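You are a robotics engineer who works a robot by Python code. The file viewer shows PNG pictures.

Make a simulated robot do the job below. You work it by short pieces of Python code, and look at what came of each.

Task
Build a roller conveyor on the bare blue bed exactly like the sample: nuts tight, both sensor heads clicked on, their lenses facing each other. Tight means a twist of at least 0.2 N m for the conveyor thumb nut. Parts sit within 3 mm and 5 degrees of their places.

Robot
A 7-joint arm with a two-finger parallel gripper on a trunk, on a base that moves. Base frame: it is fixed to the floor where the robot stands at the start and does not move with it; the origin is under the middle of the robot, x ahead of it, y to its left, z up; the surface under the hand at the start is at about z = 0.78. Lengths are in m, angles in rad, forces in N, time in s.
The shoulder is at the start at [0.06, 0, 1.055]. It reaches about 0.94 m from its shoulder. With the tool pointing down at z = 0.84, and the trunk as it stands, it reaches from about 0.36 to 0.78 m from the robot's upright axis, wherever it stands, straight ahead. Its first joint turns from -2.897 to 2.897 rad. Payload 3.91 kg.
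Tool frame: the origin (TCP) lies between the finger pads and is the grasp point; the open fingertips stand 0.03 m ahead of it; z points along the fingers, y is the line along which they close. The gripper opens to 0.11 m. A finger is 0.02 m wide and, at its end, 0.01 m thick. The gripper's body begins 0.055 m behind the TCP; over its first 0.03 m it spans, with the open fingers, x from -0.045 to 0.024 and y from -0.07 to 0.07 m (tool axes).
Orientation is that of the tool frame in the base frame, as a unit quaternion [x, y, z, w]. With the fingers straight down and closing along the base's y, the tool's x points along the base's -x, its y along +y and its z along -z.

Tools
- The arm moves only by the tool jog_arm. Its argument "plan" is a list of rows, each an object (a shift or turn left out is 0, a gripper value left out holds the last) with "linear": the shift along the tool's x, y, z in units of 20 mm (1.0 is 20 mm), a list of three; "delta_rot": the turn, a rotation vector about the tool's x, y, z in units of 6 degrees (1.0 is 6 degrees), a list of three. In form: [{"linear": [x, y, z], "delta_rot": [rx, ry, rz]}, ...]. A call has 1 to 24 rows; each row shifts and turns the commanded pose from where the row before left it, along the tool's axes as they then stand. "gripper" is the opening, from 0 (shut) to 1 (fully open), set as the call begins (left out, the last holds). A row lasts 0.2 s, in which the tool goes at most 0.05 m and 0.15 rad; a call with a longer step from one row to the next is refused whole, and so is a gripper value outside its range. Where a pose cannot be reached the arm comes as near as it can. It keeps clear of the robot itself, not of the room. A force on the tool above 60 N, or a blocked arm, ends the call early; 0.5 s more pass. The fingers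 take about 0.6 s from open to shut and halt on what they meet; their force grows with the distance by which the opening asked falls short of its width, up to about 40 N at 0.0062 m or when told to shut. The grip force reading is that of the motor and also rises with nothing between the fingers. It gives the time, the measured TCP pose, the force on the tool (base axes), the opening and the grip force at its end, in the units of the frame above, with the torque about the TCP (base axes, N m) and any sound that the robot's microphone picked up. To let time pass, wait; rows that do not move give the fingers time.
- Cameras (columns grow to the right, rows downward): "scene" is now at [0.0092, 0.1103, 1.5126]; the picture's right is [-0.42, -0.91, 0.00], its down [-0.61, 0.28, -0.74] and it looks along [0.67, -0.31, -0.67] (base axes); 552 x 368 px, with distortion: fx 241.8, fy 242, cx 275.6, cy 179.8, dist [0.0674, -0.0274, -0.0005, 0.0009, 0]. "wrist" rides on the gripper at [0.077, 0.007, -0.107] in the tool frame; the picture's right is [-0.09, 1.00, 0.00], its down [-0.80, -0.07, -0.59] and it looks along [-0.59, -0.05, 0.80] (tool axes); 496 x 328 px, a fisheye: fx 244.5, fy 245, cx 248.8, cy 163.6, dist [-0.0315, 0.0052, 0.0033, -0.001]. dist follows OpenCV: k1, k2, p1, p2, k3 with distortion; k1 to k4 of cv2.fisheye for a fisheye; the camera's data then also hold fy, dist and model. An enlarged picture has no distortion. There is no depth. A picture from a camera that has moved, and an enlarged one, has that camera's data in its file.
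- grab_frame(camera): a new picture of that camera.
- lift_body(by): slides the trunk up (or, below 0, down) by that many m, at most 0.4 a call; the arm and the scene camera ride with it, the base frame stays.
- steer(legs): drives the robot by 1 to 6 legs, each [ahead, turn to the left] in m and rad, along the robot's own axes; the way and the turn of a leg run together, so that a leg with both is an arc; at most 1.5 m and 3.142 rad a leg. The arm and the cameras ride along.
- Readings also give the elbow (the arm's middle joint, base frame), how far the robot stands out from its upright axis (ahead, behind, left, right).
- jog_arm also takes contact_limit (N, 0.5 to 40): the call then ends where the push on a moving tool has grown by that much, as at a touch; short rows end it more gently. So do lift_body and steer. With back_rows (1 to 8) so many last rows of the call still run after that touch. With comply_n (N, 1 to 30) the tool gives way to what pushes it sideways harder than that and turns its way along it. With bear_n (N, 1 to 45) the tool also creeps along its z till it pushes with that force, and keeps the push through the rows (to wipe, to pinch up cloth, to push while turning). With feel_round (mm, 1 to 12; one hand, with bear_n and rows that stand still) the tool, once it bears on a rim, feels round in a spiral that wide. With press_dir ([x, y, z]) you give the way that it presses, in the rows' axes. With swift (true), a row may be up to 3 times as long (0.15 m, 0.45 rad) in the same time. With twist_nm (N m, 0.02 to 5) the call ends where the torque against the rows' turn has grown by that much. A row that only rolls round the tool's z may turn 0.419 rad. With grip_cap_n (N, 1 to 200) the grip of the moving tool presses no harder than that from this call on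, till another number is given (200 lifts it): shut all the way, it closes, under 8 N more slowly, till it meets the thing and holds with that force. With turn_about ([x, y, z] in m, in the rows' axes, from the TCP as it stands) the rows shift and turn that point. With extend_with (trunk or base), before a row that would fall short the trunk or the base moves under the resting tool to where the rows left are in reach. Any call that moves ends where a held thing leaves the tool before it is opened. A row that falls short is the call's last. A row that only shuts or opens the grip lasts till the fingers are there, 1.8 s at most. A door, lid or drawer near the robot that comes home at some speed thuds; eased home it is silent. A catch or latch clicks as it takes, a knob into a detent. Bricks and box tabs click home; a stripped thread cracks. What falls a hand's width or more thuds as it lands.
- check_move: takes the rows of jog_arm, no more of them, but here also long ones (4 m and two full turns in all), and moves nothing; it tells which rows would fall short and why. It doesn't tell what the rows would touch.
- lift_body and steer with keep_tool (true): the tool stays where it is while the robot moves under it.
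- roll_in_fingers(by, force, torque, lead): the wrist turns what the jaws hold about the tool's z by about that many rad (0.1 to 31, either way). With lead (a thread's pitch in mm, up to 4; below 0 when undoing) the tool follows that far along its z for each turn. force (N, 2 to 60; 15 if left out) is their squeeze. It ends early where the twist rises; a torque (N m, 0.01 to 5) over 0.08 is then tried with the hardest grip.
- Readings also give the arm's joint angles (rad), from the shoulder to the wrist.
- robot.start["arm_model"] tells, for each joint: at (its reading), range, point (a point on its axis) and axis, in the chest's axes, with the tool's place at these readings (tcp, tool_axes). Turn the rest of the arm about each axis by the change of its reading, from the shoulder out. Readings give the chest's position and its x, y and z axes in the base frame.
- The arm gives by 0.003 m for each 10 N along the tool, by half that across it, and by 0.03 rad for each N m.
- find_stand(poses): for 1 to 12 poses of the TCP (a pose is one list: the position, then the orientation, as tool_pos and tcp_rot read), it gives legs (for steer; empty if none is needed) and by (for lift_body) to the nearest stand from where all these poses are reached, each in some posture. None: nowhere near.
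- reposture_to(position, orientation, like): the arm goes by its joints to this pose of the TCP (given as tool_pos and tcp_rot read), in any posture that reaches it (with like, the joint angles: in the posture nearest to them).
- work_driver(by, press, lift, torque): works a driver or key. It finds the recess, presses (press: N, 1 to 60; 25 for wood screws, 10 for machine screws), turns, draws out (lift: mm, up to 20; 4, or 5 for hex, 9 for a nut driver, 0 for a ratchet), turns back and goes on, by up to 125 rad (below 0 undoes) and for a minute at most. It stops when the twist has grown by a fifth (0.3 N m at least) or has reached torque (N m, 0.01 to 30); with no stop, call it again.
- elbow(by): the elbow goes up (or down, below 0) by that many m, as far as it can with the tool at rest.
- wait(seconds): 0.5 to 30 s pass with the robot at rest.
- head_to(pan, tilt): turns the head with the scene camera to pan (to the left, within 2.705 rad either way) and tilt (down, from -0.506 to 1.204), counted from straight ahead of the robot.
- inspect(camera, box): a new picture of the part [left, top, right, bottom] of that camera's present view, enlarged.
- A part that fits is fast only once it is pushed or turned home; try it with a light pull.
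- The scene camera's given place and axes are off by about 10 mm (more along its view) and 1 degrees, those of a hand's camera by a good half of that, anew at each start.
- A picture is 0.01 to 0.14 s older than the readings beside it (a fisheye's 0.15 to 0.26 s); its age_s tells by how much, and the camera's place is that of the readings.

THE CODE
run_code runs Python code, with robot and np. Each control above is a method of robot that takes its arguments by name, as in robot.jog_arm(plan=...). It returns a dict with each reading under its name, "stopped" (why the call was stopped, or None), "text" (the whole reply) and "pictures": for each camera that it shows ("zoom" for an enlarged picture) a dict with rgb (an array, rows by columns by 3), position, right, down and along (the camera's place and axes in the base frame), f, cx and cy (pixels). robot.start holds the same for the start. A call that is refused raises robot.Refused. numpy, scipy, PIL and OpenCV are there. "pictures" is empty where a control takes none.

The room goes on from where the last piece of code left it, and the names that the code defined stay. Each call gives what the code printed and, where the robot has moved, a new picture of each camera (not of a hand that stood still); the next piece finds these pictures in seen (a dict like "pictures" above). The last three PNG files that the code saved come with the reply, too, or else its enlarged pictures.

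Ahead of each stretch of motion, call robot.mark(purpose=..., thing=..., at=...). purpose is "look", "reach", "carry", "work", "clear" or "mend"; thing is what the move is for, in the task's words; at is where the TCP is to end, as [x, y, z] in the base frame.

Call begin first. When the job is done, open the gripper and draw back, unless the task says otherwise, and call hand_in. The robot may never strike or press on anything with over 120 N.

Request:
begin()

```text
The code runs in /workdir/runs/start0.
time_s: 0.0
tool_pos: [0.4377, -0.0566, 1.0751]
tcp_rot: [0.0, 1.0, 0.0, 0.0]
ft_force: [0.3, -0.7, 0.8]
torque: [0.0, -0.01, -0.01]
gripper_width: 0.1101
gripper_force: 0.1
joint angles: [0.166, 0.068, 0.017, 2.054, -0.002, 1.019, -0.148]
elbow: [0.1187, -0.0077, 1.4329]
trunk travel left (down, up): [-0.5, 0.11]
robot x, y, heading: [0.0027, -0.001, 0.001]
stands out: [0.486, 0.25, 0.258, 0.258]
chest position: [0.0007, -0.0002, 1.0542]
chest axes: [[1.0, 0.0, 0.0], [0.0, 1.0, -0.0001], [0.0, 0.0001, 1.0]]
head pan, tilt: [-0.435, 0.74]
at 0 s; pictures: scene, wrist
```

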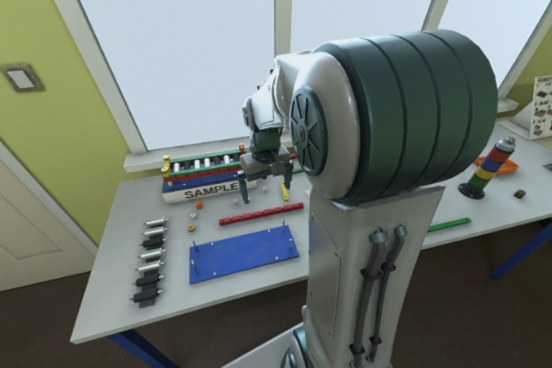

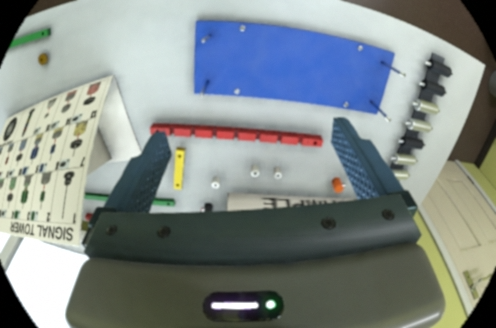

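```python
print(robot.start.keys())
print(robot.start['text'])
for k,v in robot.start['pictures'].items():
    print(k,{a:b for a,b in v.items() if a!='rgb'})
print(robot.start['arm_model'])
r=robot.inspect(camera='scene',box=[150,130,300,230])
print(r['text'])
r=robot.inspect(camera='scene',box=[120,200,320,320])
r=robot.inspect(camera='wrist',box=[130,90,370,240])
```

```text
dict_keys(['stopped', 'text', 'time_s', 'tool_pos', 'tcp_rot', 'ft_force', 'torque', 'gripper_width', 'gripper_force', 'joint angles', 'elbow', 'trunk travel left (down, up)', 'robot x, y, heading', 'stands out', 'chest position', 'chest axes', 'head pan, tilt', 'pictures', 'arm_model'])
time_s: 0.0
tool_pos: [0.4377, -0.0566, 1.0751]
tcp_rot: [0.0, 1.0, 0.0, 0.0]
ft_force: [0.3, -0.7, 0.8]
torque: [0.0, -0.01, -0.01]
gripper_width: 0.1101
gripper_force: 0.1
joint angles: [0.166, 0.068, 0.017, 2.054, -0.002, 1.019, -0.148]
elbow: [0.1187, -0.0077, 1.4329]
trunk travel left (down, up): [-0.5, 0.11]
robot x, y, heading: [0.0027, -0.001, 0.001]
stands out: [0.486, 0.25, 0.258, 0.258]
chest position: [0.0007, -0.0002, 1.0542]
chest axes: [[1.0, 0.0, 0.0], [0.0, 1.0, -0.0001], [0.0, 0.0001, 1.0]]
head pan, tilt: [-0.435, 0.74]
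scene {'position': array([0.0092, 0.1103, 1.5126]), 'right': array([-4.213e-01, -9.069e-01,  1.000e-04]), 'down': array([-0.6115,  0.284 , -0.7385]), 'along': array([ 0.6697, -0.3111, -0.6743]), 'f': 241.8, 'cx': 275.6, 'cy': 179.8, 'fy': 242.0, 'dist': array([ 0.0674, -0.0274, -0.0005,  0.0009,  0.    ]), 'model': 'radial', 'age_s': 0.022}
wrist {'position': array([ 0.3606, -0.0496,  1.1819]), 'right': array([ 8.790e-02,  9.961e-01, -4.000e-04]), 'down': array([ 0.8003, -0.0704,  0.5955]), 'along': array([ 0.5931, -0.0526, -0.8034]), 'f': 244.5, 'cx': 248.8, 'cy': 163.6, 'fy': 245.0, 'dist': array([-0.0315,  0.0052,  0.0033, -0.001 ]), 'model': 'fisheye', 'age_s': 0.233}
{'at': [0.16528, 0.06824, 0.01693, 2.05355, -0.0014, 1.01997, -0.14765], 'range': [[-2.86234, 2.86234], [-1.46608, 2.05949], [-2.56563, 2.56563], [0.03491, 2.56563], [-2.86234, 2.86234], [-2.00713, 2.00713], [-3.00197, 3.00197]], 'point': [[0.06, -0.0001, -0.1599], [0.06, -0.0001, 0.0001], [0.0676, -0.0013, 0.1138], [0.1228, -0.0099, 0.3766], [0.2368, -0.0269, 0.3502], [0.4373, -0.0568, 0.2256], [0.4373, -0.0568, 0.1556]], 'axis': [[0.0, 0.0001, -1.0], [0.1646, 0.9864, 0.0001], [0.0672, -0.0113, 0.9977], [0.1479, 0.989, 0.0012], [0.8428, -0.1253, -0.5234], [0.1471, 0.9891, 0.0], [0.0, 0.0, -1.0]], 'slides': [False, False, False, False, False, False, False], 'tcp': [0.4373, -0.0567, 0.0206], 'tool_axes': [[-1.0, 0.0001, 0.0], [0.0001, 1.0, 0.0], [0.0, 0.0, -1.0]]}
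3.73 times; it has an f, cx and cy of its own
at 0 s; pictures: 002_zoom.png, 003_zoom.png, 004_zoom.png
```

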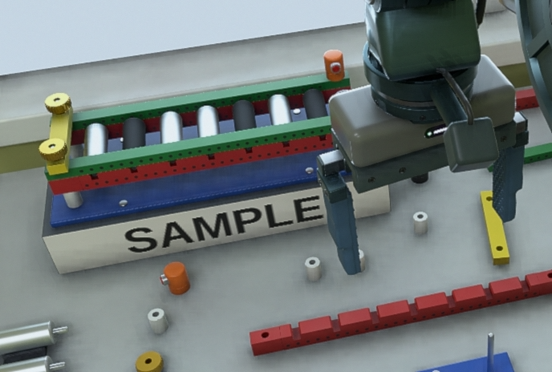

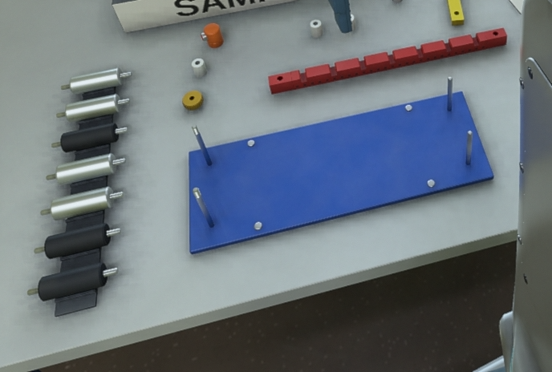

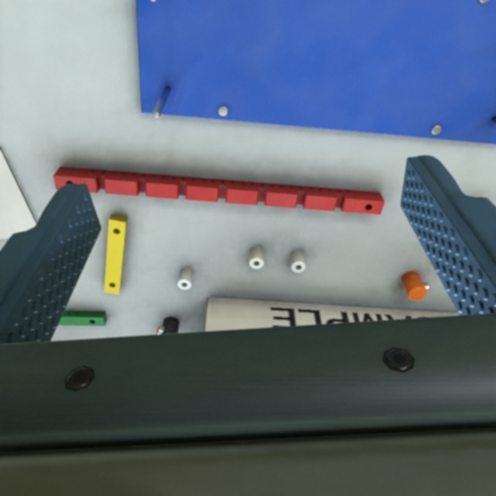

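```python
from PIL import Image
import cv2
def zoom(cam,box,name=None,scale=2):
    r=robot.inspect(camera=cam,box=box)
    p=r['pictures']['zoom']
    if name:
        im=Image.fromarray(p['rgb']); im=im.resize((im.width*scale,im.height*scale),Image.LANCZOS); im.save(name)
    return p
z1=zoom('scene',[155,145,215,205],'a.png')
z2=zoom('scene',[200,135,290,195],'b.png')
z3=zoom('scene',[240,160,330,220],'c.png')
print({a:b for a,b in z1.items() if a!='rgb'}, z1['rgb'].shape)
```

```text
{'position': array([0.0092, 0.1103, 1.5126]), 'right': array([-4.213e-01, -9.069e-01,  1.000e-04]), 'down': array([-0.6115,  0.284 , -0.7385]), 'along': array([ 0.6697, -0.3111, -0.6743]), 'f': 1508.7, 'cx': 835.3, 'cy': 215.8, 'age_s': 0.022} (372, 552, 3)
at 0 s; pictures: a.png, b.png, c.png
```

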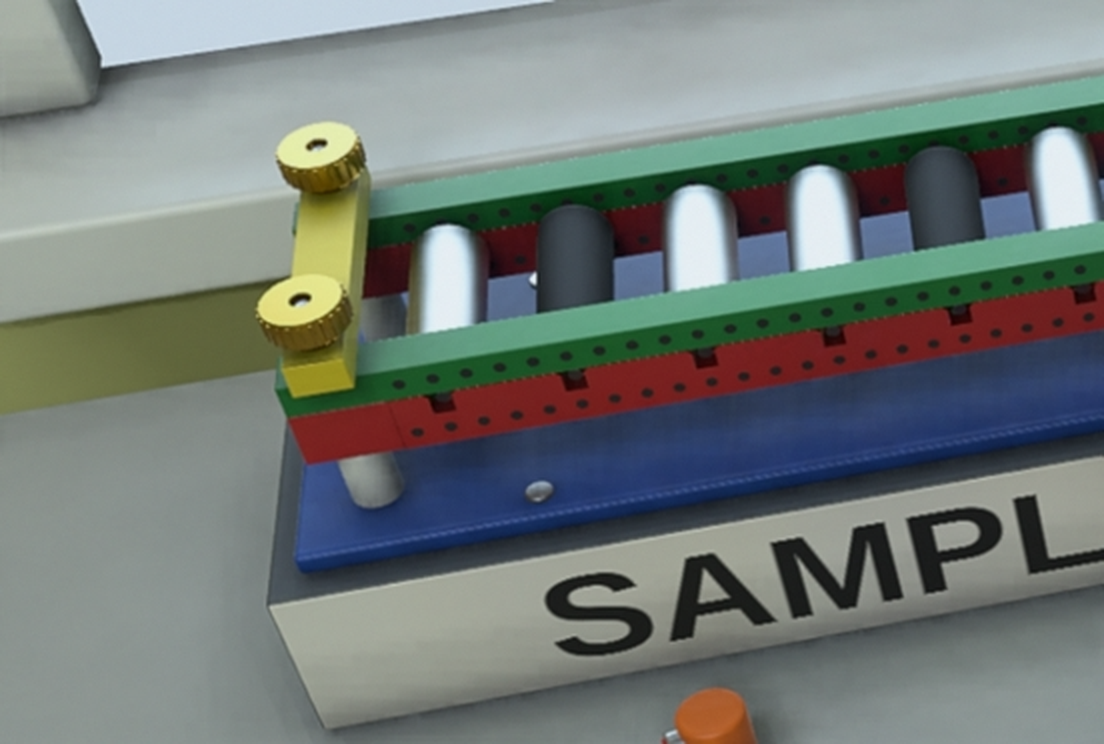

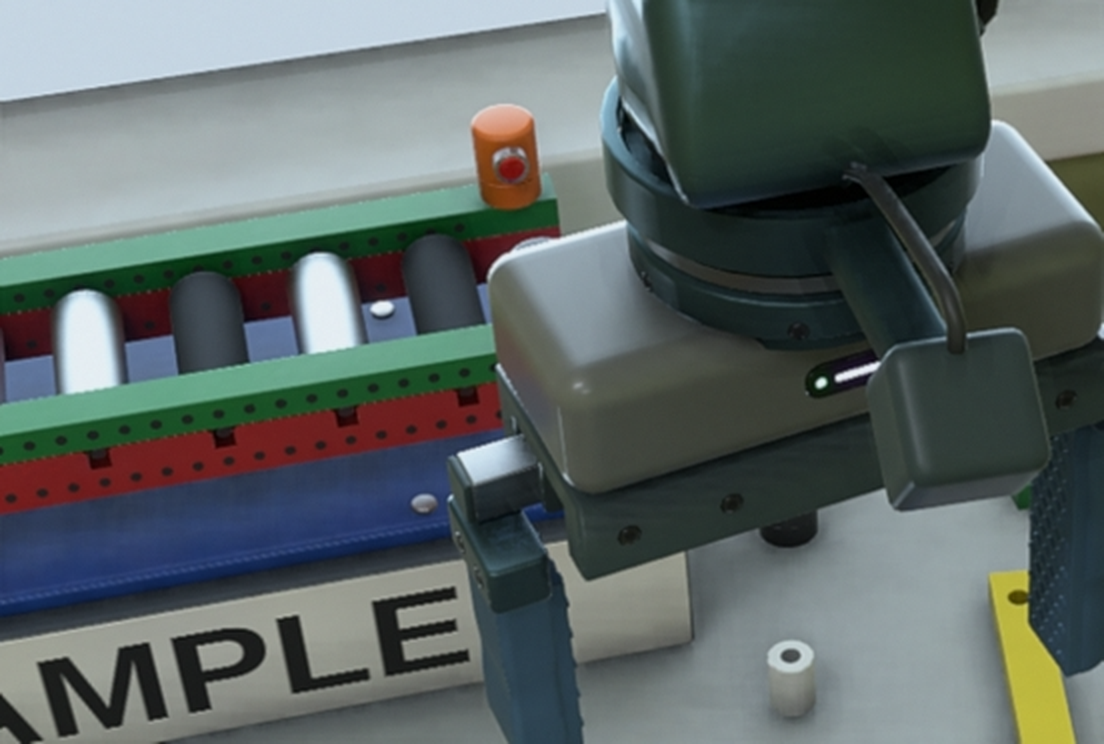

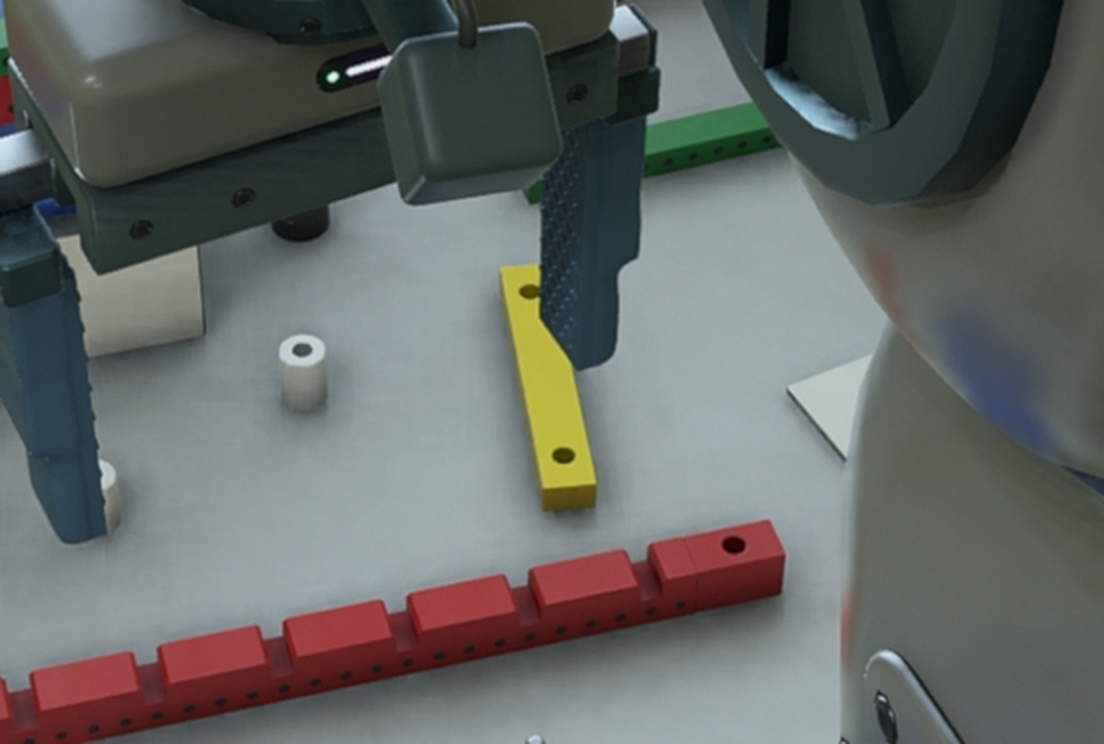

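```python
z4=zoom('scene',[400,70,552,250],'a.png')
z5=zoom('wrist',[0,10,200,250],'b.png')
z6=zoom('wrist',[300,20,496,230],'c.png')
```

```text
at 0 s; pictures: a.png, b.png, c.png
```

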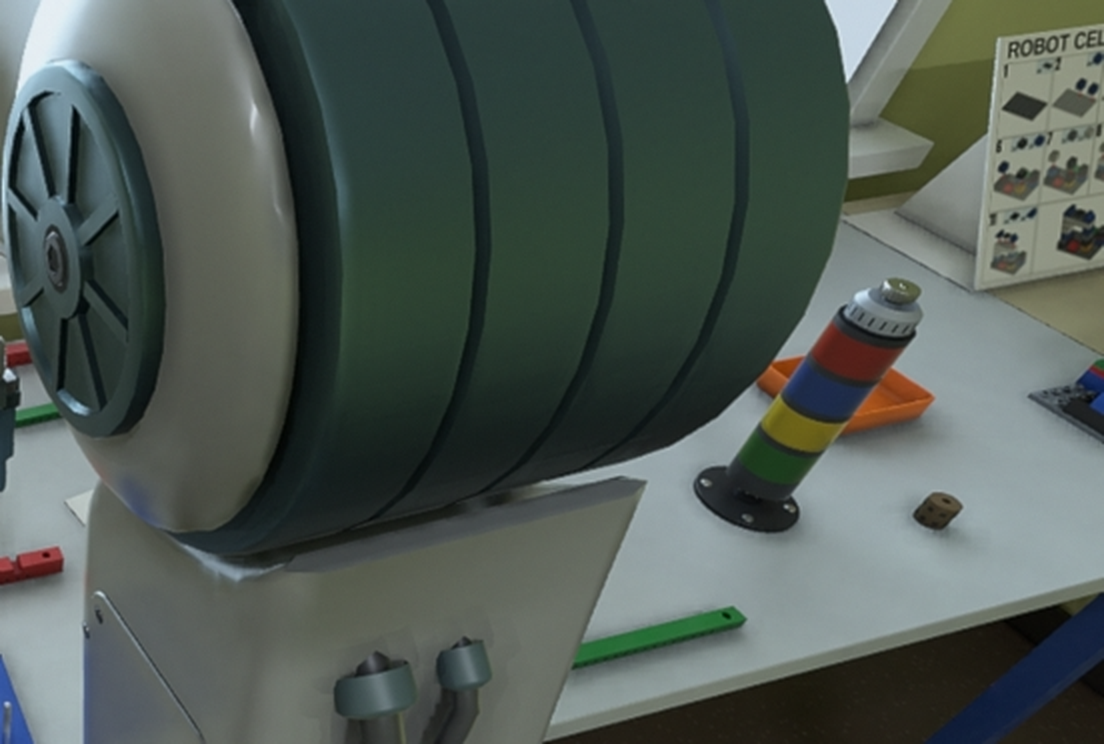

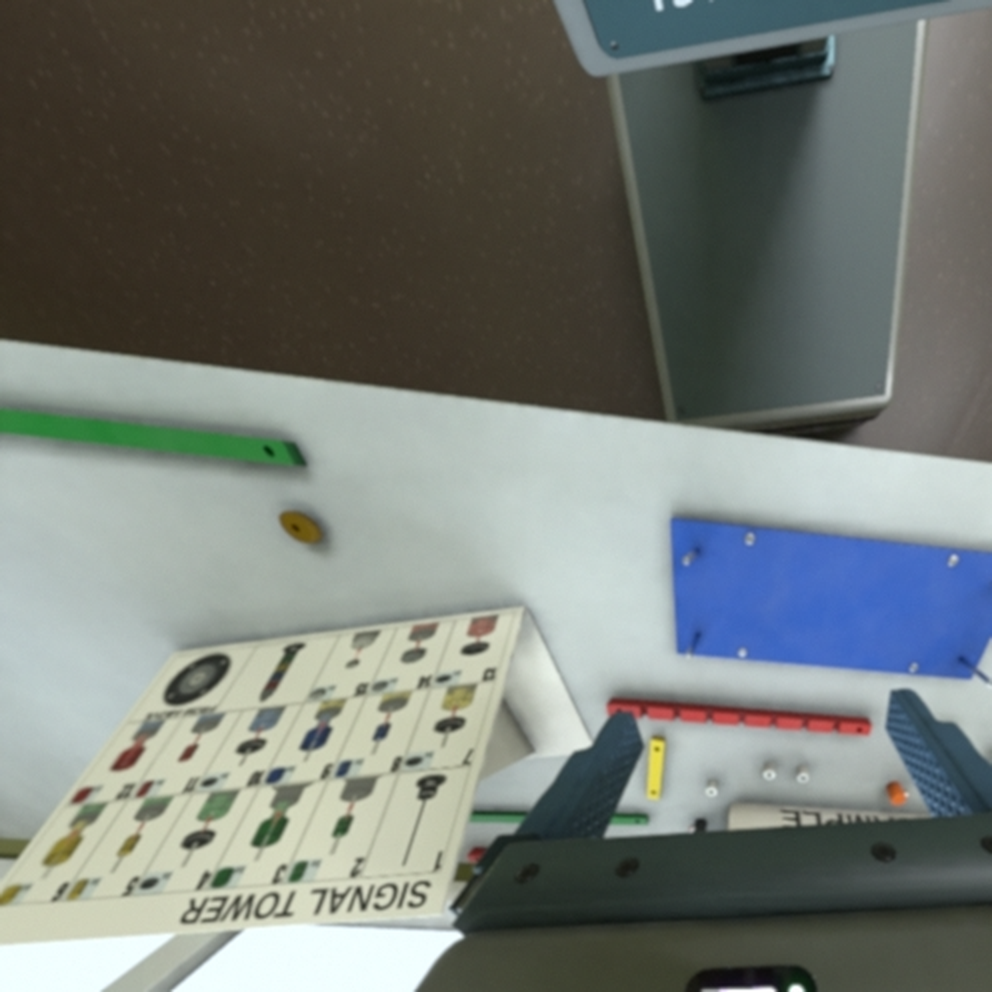

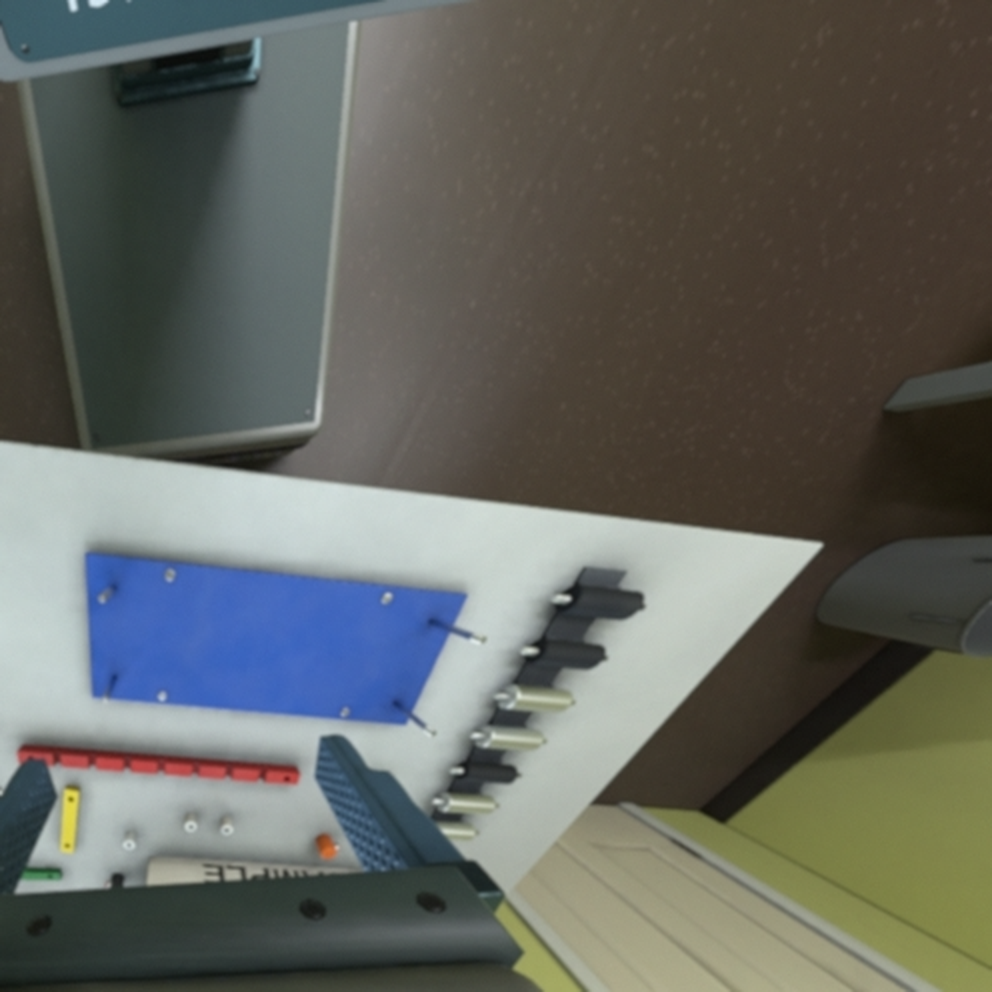

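```python
from scipy.spatial.transform import Rotation as Rot
def ray(p,u,v):
    f=p['f']; fy=p.get('fy',f)
    model=p.get('model',None)
    if model is None or 'dist' not in p:
        x=(u-p['cx'])/f; y=(v-p['cy'])/fy
    else:
        K=np.array([[f,0,p['cx']],[0,fy,p['cy']],[0,0,1.]])
        pt=np.array([[[u,v]]],float)
        if model=='fisheye':
            x,y=cv2.fisheye.undistortPoints(pt,K,np.array(p['dist'],float))[0,0]
        else:
            x,y=cv2.undistortPoints(pt,K,np.array(p['dist'],float))[0,0]
    d=x*np.array(p['right'])+y*np.array(p['down'])+np.array(p['along'])
    return np.array(p['position']),d/np.linalg.norm(d)
def onz(p,u,v,z,s=1):
    # s: scale of the saved picture
    if s!=1: u=(u+0.5)/s-0.5; v=(v+0.5)/s-0.5
    o,d=ray(p,u,v); return o+d*(z-o[2])/d[2]
def proj(p,X):
    X=np.array(X,float)-p['position']
    c=np.array([X@p['right'],X@p['down'],X@p['along']])
    if 'dist' not in p: return np.array([p['cx']+p['f']*c[0]/c[2],p['cy']+p.get('fy',p['f'])*c[1]/c[2]])
    K=np.array([[p['f'],0,p['cx']],[0,p['fy'],p['cy']],[0,0,1.]])
    if p['model']=='fisheye':
        return cv2.fisheye.projectPoints(c.reshape(1,1,3),np.zeros(3),np.zeros(3),K,np.array(p['dist'],float))[0][0,0]
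    return cv2.projectPoints(c.reshape(1,1,3),np.zeros(3),np.zeros(3),K,np.array(p['dist'],float))[0][0,0]
def tri(obs):
    A=np.zeros((3,3));b=np.zeros(3);rs=[]
    for p,u,v,*s in obs:
        s=s[0] if s else 1
        o,d=ray(p,(u+0.5)/s-0.5,(v+0.5)/s-0.5); M=np.eye(3)-np.outer(d,d);A+=M;b+=M@o;rs.append((o,M))
    X=np.linalg.solve(A,b)
    return X,[round(float(np.linalg.norm(M@(X-o))),4) for o,M in rs]
np.set_printoptions(precision=4,suppress=True,linewidth=160)
S0=robot.start['pictures']['scene'];W0=robot.start['pictures']['wrist']
for n,(u,v) in dict(bedFL=(190,284),bedBL=(189,248),bedBR=(289,225),bedFR=(299,256),nutL=(191,229),spL=(193,216),orange=(198,206),red1L=(220,223),red1R=(303,206),greenR_end=(469,220),tower=(471,190),roll1=(147,297),roll7=(155,223),tabFL=(71,341),tabBL=(119,181),sampleFL=(167,203)).items():
    print(n,onz(S0,u,v,0.785))
print()
for n,(u,v) in dict(g_end=(268,451),nutR=(298,527),cardA=(521,608),cardB=(176,652),cardC=(592,745),gfar=(645,819),yel1=(657,745),yel2=(655,795),sp1=(712,785),sp2=(770,770),sp3=(803,772),black=(701,822),orange=(897,793),bedFR=(672,518),bedBR=(678,653),tab1=(0,341),tab2=(991,463)).items():
    print(n,onz(z5,u,v,0.785,2))
for n,(u,v) in dict(ctop1=(443,912),ctop2=(0,944)).items():
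    for z in (0.9,0.95,1.0): print(n,onz(z5,u,v,z,2))
```

```text
bedFL [0.4201 0.2026 0.785 ]
bedBL [0.5453 0.1841 0.785 ]
bedBR [ 0.4864 -0.166   0.785 ]
bedFR [ 0.3612 -0.1383  0.785 ]
nutL [0.6214 0.1639 0.785 ]
spL [0.679  0.1461 0.785 ]
orange [0.7218 0.1187 0.785 ]
red1L [0.6031 0.0624 0.785 ]
red1R [ 0.5456 -0.2592  0.785 ]
greenR_end [ 0.234  -0.7769  0.785 ]
tower [ 0.3345 -0.9314  0.785 ]
roll1 [0.4354 0.3193 0.785 ]
roll7 [0.705  0.2773 0.785 ]
tabFL [0.4026 0.4973 0.785 ]
tabBL [1.0112 0.3953 0.785 ]
sampleFL [0.79   0.2262 0.785 ]

g_end [ 0.2923 -0.4622  0.785 ]
nutR [ 0.3445 -0.4833  0.785 ]
cardA [ 0.4317 -0.31    0.785 ]
cardB [ 0.4427 -0.7241  0.785 ]
cardC [ 0.6081 -0.2998  0.785 ]
gfar [ 0.7532 -0.2683  0.785 ]
yel1 [ 0.6158 -0.2123  0.785 ]
yel2 [ 0.7044 -0.239   0.785 ]
sp1 [ 0.6924 -0.1503  0.785 ]
sp2 [ 0.6719 -0.0633  0.785 ]
sp3 [ 0.6797 -0.0166  0.785 ]
black [ 0.7677 -0.1809  0.785 ]
orange [0.7322 0.1228 0.785 ]
bedFR [ 0.3685 -0.1324  0.785 ]
bedBR [ 0.4939 -0.1556  0.785 ]
tab1 [ 0.2178 -0.6043  0.785 ]
tab2 [0.3542 0.1498 0.785 ]
ctop1 [ 0.8013 -0.5508  0.9   ]
ctop1 [ 0.7232 -0.4619  0.95  ]
ctop1 [ 0.645 -0.373  1.   ]
ctop2 [ 0.8283 -1.3202  0.9   ]
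ctop2 [ 0.7453 -1.0949  0.95  ]
ctop2 [ 0.6624 -0.8695  1.    ]
at 0 s; pictures: none, as the robot has not moved
```

```python
z7=zoom('scene',[160,230,252,291],'a.png')
z8=zoom('scene',[235,200,327,261],'b.png')
z9=zoom('scene',[110,250,202,311],'c.png')
```

```text
at 0 s; pictures: a.png, b.png, c.png
```

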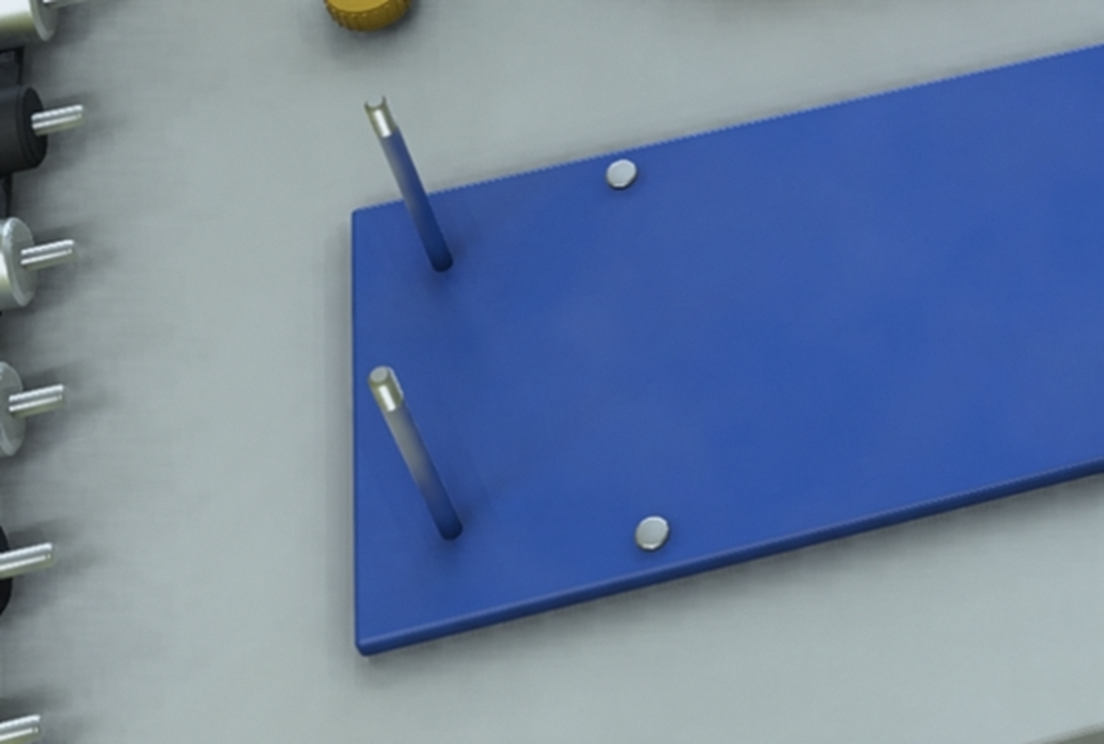

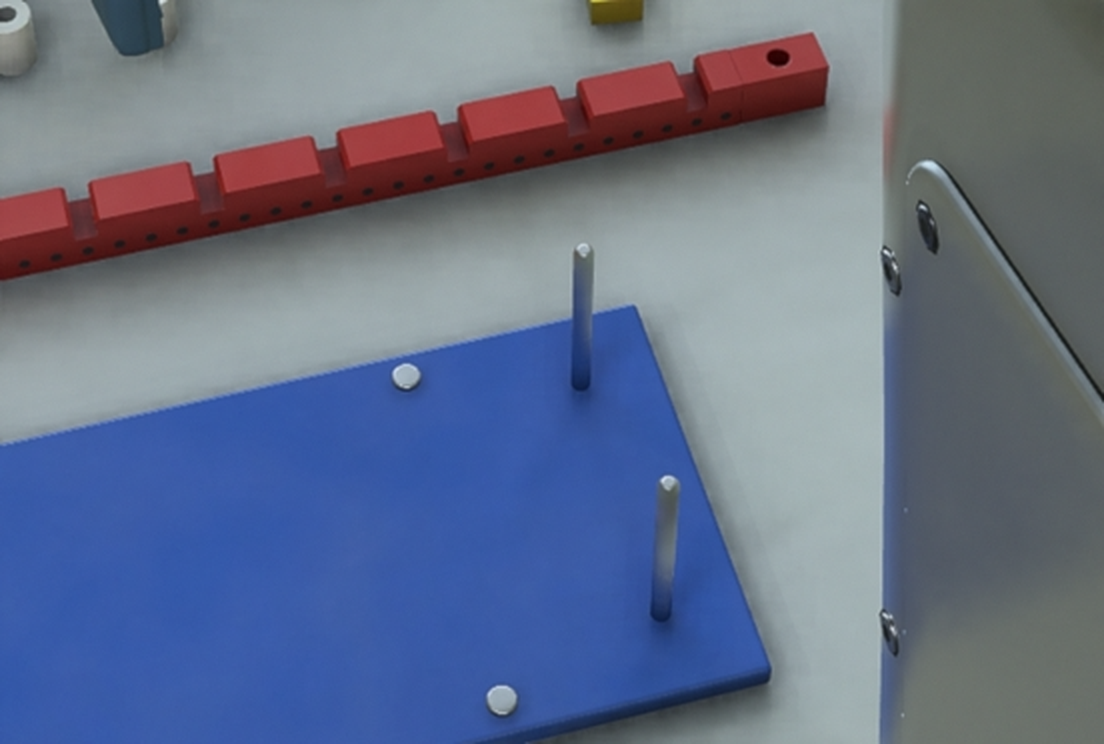

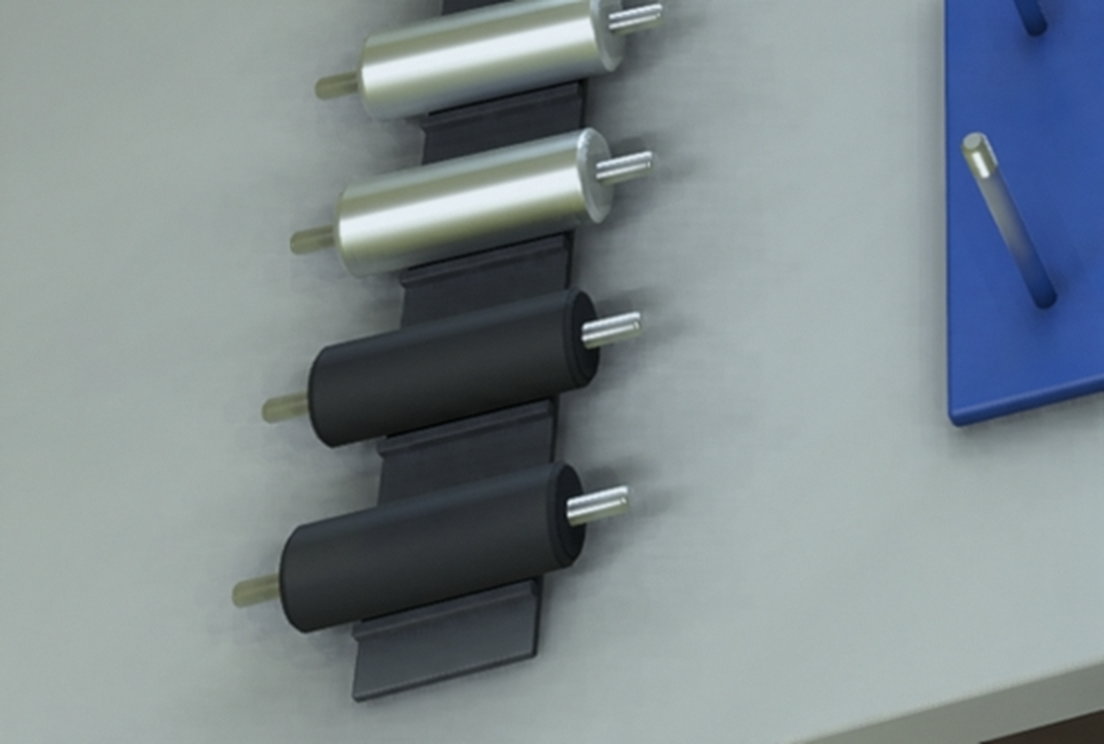

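```python
z10=zoom('wrist',[345,45,425,125],'a.png')
z11=zoom('wrist',[180,20,260,100],'b.png')
z12=zoom('wrist',[190,140,290,220],'c.png')
print(z10['f'],z11['f'],z12['f'])
```

```text
832.6 1150.5 1168.4
at 0 s; pictures: a.png, b.png, c.png
```

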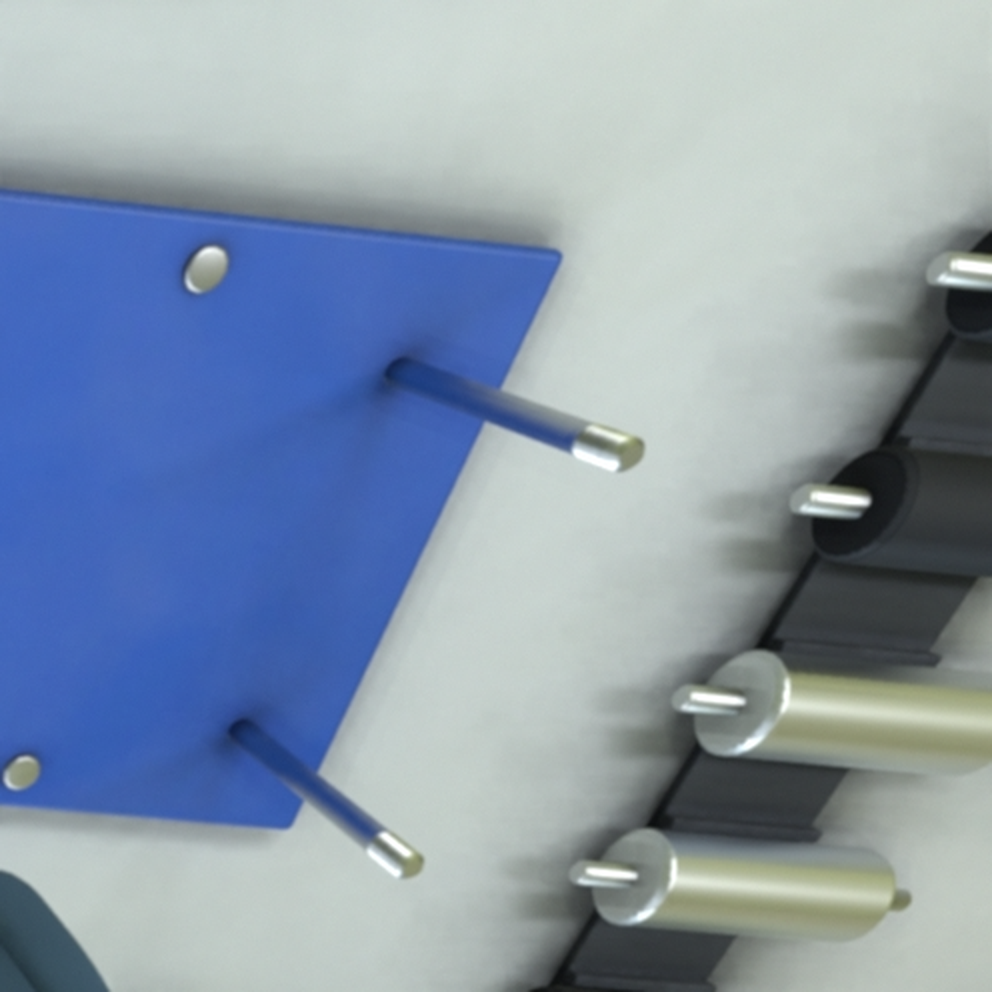

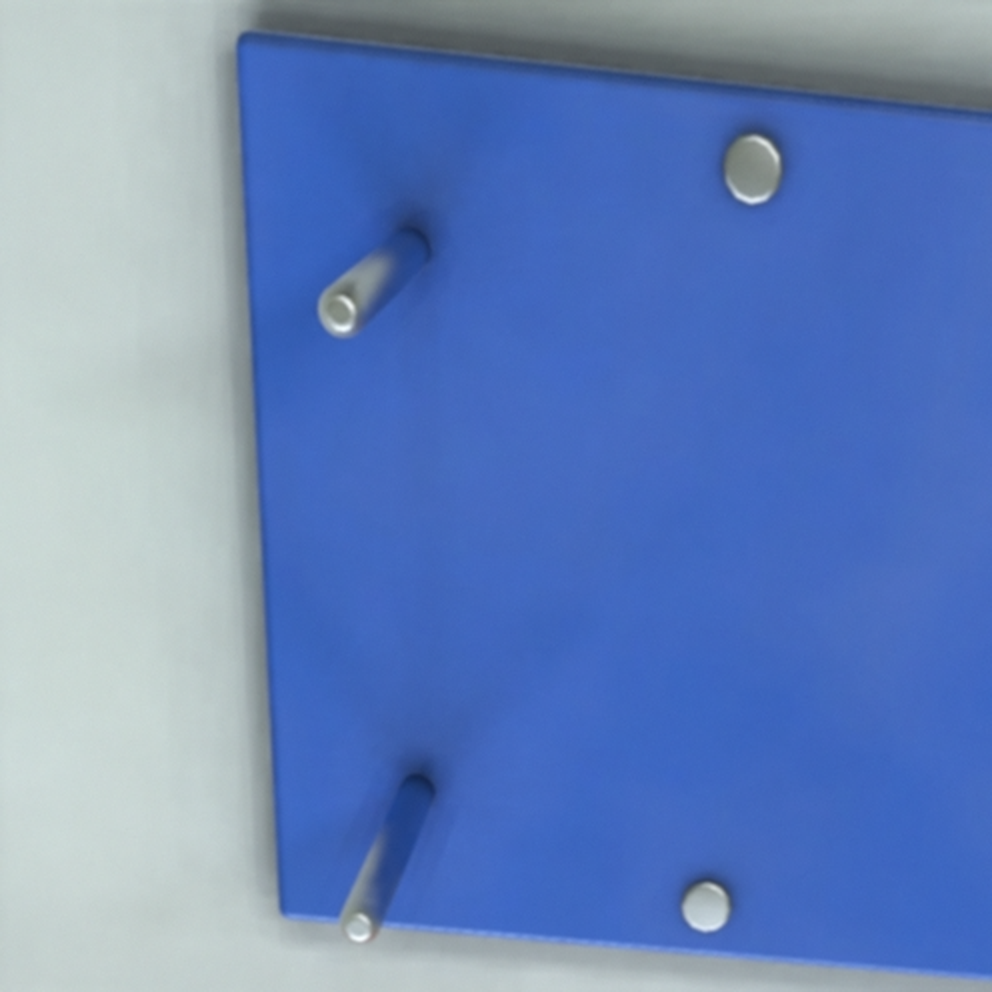

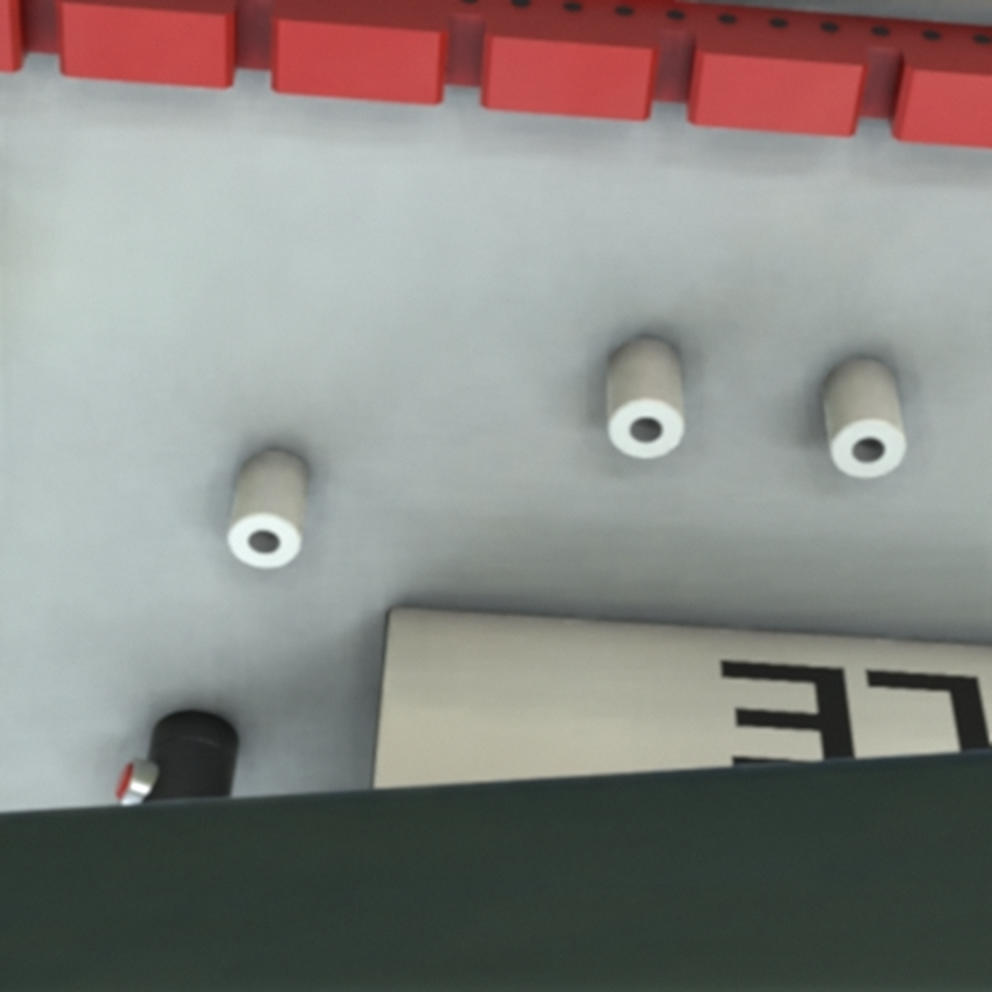

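```python
T={}
T['LN_top']=tri([(z7,380,375,2),(z10,630,452,2)])
T['LF_top']=tri([(z7,375,103,2),(z10,412,864,2)])
T['LN_bot']=tri([(z7,451,530,2),(z10,400,372,2)])
T['LF_bot']=tri([(z7,442,263,2),(z10,241,732,2)])
T['RN_top']=tri([(z8,669,482,2),(z11,339,313,2)])
T['RF_top']=tri([(z8,584,249,2),(z11,358,928,2)])
T['RN_bot']=tri([(z8,661,613,2),(z11,412,246,2)])
T['RF_bot']=tri([(z8,581,383,2),(z11,417,790,2)])
T['scrLN']=tri([(z7,652,532,2),(z10,207,269,2)])
T['scrLF']=tri([(z7,621,173,2),(z10,21,773,2)])
T['scrRN']=tri([(z8,502,699,2),(z11,753,169,2)])
T['scrRF']=tri([(z8,406,376,2),(z11,707,907,2)])
T['sp1']=tri([(z3,302,350,2),(z12,264,541,2)])
T['sp3']=tri([(z8,7,13,2),(z12,868,449,2)])
for k,v in T.items(): print(k,v)
print(onz(z12,646,429,0.805,2))
for rows in ([0.67,0.146,0.86],):
    print(robot.find_stand(poses=[[0.68,0.146,0.82,0,1,0,0],[0.39,-0.12,0.84,0,1,0,0],[0.44,0.32,0.82,0,1,0,0],[0.75,-0.18,0.82,0,1,0,0]])['text'])
```

```text
LN_top (array([0.4469, 0.1781, 0.8624]), [0.0039, 0.0039])
LF_top (array([0.5246, 0.1638, 0.8635]), [0.0035, 0.0035])
LN_bot (array([0.4474, 0.1784, 0.7841]), [0.0045, 0.0045])
LF_bot (array([0.5258, 0.1638, 0.7854]), [0.0042, 0.0042])
RN_top (array([ 0.3971, -0.1196,  0.8411]), [0.0037, 0.0037])
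RF_top (array([ 0.4781, -0.1342,  0.8402]), [0.0036, 0.0036])
RN_bot (array([ 0.3959, -0.1191,  0.7782]), [0.004, 0.004])
RF_bot (array([ 0.4767, -0.1339,  0.7773]), [0.0037, 0.0037])
scrLN (array([0.4238, 0.1316, 0.7854]), [0.0044, 0.0044])
scrLF (array([0.5312, 0.1115, 0.7875]), [0.0038, 0.0038])
scrRN (array([ 0.3898, -0.0663,  0.7813]), [0.0041, 0.0041])
scrRF (array([ 0.4987, -0.0855,  0.783 ]), [0.0039, 0.0039])
sp1 (array([ 0.667 , -0.1436,  0.8266]), [0.0027, 0.0027])
sp3 (array([ 0.6651, -0.0197,  0.8128]), [0.0023, 0.0023])
[ 0.665 -0.064  0.805]
legs: [[0.15, 0.0]]
by: -0.2
at 0 s; pictures: scene, wrist
```

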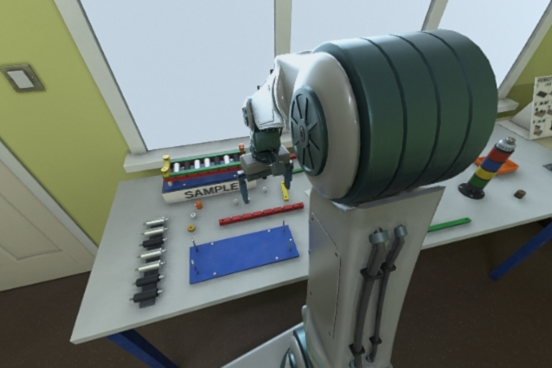

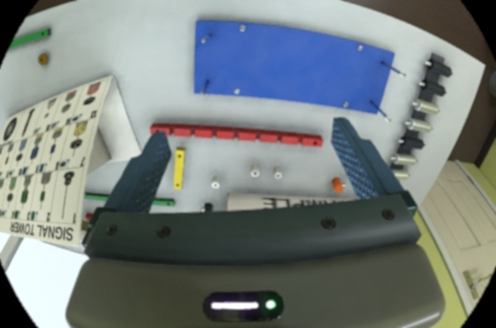

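```python
import pickle,time
from scipy.spatial.transform import Slerp
RD=Rot.from_quat([0,1,0,0])
def ori(yaw_deg,tilt=None):
    R=Rot.from_euler('z',yaw_deg,degrees=True)*RD
    return R
class St: pass
st=St(); st.p=np.array(robot.start['tool_pos'],float); st.R=Rot.from_quat(robot.start['tcp_rot']); st.last=robot.start
st.log=[]
def yaw_of(R):
    x=-R.as_matrix()[:,0]; return np.degrees(np.arctan2(x[1],x[0]))
def rows_from(poses,p0=None,R0=None):
    p=st.p.copy() if p0 is None else p0; R=st.R if R0 is None else R0; rows=[]
    for q,Q in poses:
        rows.append({'linear':[float(a) for a in R.inv().apply(q-p)/0.02],'delta_rot':[float(a) for a in (R.inv()*Q).as_rotvec()/np.radians(6)]})
        p,R=q,Q
    return rows
def path(wps,v=0.04,w=0.125,blend=0.03,ease=True,nmin=1,p0=None,R0=None):
    """wps: list of (pos,R or None). corners rounded; returns poses, one per row"""
    P=[st.p.copy() if p0 is None else p0];Rs=[st.R if R0 is None else R0]
    for q,Q in wps: P.append(np.array(q,float)); Rs.append(Rs[-1] if Q is None else Q)
    dp=[];dR=[]
    for i in range(len(P)-1):
        L=np.linalg.norm(P[i+1]-P[i]);rv=(Rs[i].inv()*Rs[i+1]).as_rotvec()
        for t in np.linspace(0,1,100,endpoint=False):
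            dp.append(P[i]+t*(P[i+1]-P[i]));dR.append(Rs[i]*Rot.from_rotvec(rv*t))
    dp.append(P[-1]);dR.append(Rs[-1]);dp=np.array(dp)
    for i in range(1,len(P)-1):
        L0=np.linalg.norm(P[i]-P[i-1]);L1=np.linalg.norm(P[i+1]-P[i])
        if min(L0,L1)<1e-4 or blend<=0: continue
        b=min(blend,0.45*L0,0.45*L1);k0=max(1,int(100*b/L0));k1=max(1,int(100*b/L1))
        a,c,m=dp[100*i-k0].copy(),dp[100*i+k1].copy(),P[i]
        for j in range(-k0,k1+1):
            t=0.5*(1+j/k0) if j<0 else 0.5*(1+j/k1)
            dp[100*i+j]=(1-t)**2*a+2*t*(1-t)*m+t*t*c
    dRr=Rot.concatenate(dR)
    ds=np.maximum(np.linalg.norm(np.diff(dp,axis=0),axis=1)/v,(dRr[:-1].inv()*dRr[1:]).magnitude()/w)+1e-9
    s=np.r_[0,np.cumsum(ds)];S=s[-1]
    if ease and S>1.5:
        n=int(np.ceil(S+1.0)); n=max(n,nmin,3); wt=np.ones(n); wt[0]=0.55; wt[-1]=0.45
    else:
        n=max(nmin,int(np.ceil(S-1e-6))); wt=np.ones(n)
    ss=np.cumsum(wt)/wt.sum()*S; ss[-1]=S
    sl=Slerp(s,dRr)
    return [(np.array([np.interp(x,s,dp[:,k]) for k in range(3)]),sl([min(x,S)])[0]) for x in ss]
def meas(r=None):
    r=r or st.last
    return np.array(r['tool_pos'],float),Rot.from_quat(r['tcp_rot'])
def brief(r):
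    p,R=meas(r)
    e=(R*st.R.inv()).as_rotvec()
    extra=[l for l in r['text'].split('\n') if not l.startswith(('time_s','tool_pos','tcp_rot','ft_force','torque:','gripper_','joint angles','elbow','trunk travel','robot x','stands out','chest','head pan'))]
    print('t',r['time_s'],'p',p,'yaw %.2f'%yaw_of(R),'err',(p-st.p)*1000,'erot',e*1000,'F',r['ft_force'],'T',r['torque'],'w',r['gripper_width'],'gf',r['gripper_force'],'stop',r['stopped'],extra)
def run(poses,hold=0,quiet=False,**kw):
    poses=list(poses)+[poses[-1]]*hold
    for i in range(0,len(poses),24):
        ch=poses[i:i+24]
        r=robot.jog_arm(plan=rows_from(ch),**kw); st.last=r
        st.log.append({k:v for k,v in r.items() if k!='pictures'})
        if r['stopped'] or 'bear_n' in kw or 'comply_n' in kw:
            st.p,st.R=meas(r)
            if r['stopped']: break
        else: st.p,st.R=ch[-1]
    if not quiet: brief(r)
    return r
def go(wps,v=0.04,w=0.125,blend=0.03,hold=0,nmin=1,ease=True,**kw):
    return run(path(wps,v,w,blend,ease,nmin),hold=hold,**kw)
def chk(wps):
    r=robot.check_move(plan=rows_from([(np.array(q,float),Q) for q,Q in wps])); print(r['text']); return r
YT=-10.3
chk([([0.675,0.146,0.90],ori(YT)),([0.675,0.146,0.815],ori(YT)),([0.675,0.146,0.92],ori(YT)),([0.525,0.164,0.92],ori(YT)),([0.525,0.164,0.82],ori(YT)),([0.397,-0.12,0.92],ori(YT)),([0.397,-0.12,0.82],ori(YT)),([0.42,0.03,0.85],ori(YT+90)),([0.42,0.03,0.85],ori(YT)),([0.42,0.03,0.85],ori(YT-90)),([0.76,-0.18,0.82],ori(YT))]);
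```

```text
every row is in reach
at 0 s; pictures: scene, wrist
```

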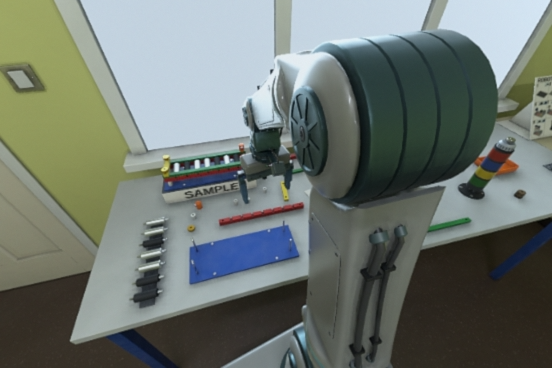

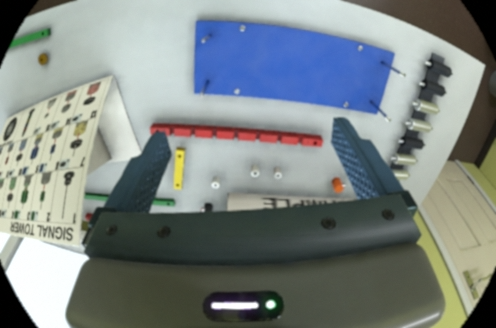

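```python
PIC=[]
def store(p,cam):
    q=dict(p); q['cam']=cam; q['tp'],q['tR']=meas(); q['w']=st.last['gripper_width']; q['id']=len(PIC); q['t']=st.last['time_s']; q['head']=st.last.get('head pan, tilt'); q['chest']=st.last.get('chest position'); q['odo']=st.last.get('robot x, y, heading')
    PIC.append(q); return q
def snap(cam,box):
    return store(robot.inspect(camera=cam,box=[float(b) for b in box])['pictures']['zoom'],cam)
def sheet(ps,name='a.png',cols=3,scale=1,marks=None):
    ims=[]
    for i,p in enumerate(ps):
        im=np.ascontiguousarray(p['rgb'] if isinstance(p,dict) else p).copy()
        if scale!=1: im=cv2.resize(im,None,fx=scale,fy=scale,interpolation=cv2.INTER_CUBIC)
        if isinstance(p,dict) and 'id' in p: cv2.putText(im,str(p['id']),(4,16),0,0.55,(255,0,255),2)
        ims.append(im)
    h=max(i.shape[0] for i in ims);w=max(i.shape[1] for i in ims);rws=(len(ims)+cols-1)//cols
    out=np.zeros((h*rws,w*min(cols,len(ims)),3),np.uint8)
    for i,im in enumerate(ims): out[(i//cols)*h:(i//cols)*h+im.shape[0],(i%cols)*w:(i%cols)*w+im.shape[1]]=im
    Image.fromarray(out).save(name)
for p,c in [(z1,'scene'),(z2,'scene'),(z3,'scene'),(z7,'scene'),(z8,'scene'),(z9,'scene'),(z10,'wrist'),(z11,'wrist'),(z12,'wrist')]: store(p,c)
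a=[snap('wrist',[135,110,215,190]),snap('wrist',[290,110,370,190]),snap('wrist',[10,10,80,80]),snap('scene',[150,185,242,246]),snap('scene',[110,200,202,261]),snap('scene',[410,180,502,241])]
sheet(a)
```

```text
at 0 s; pictures: a.png
```

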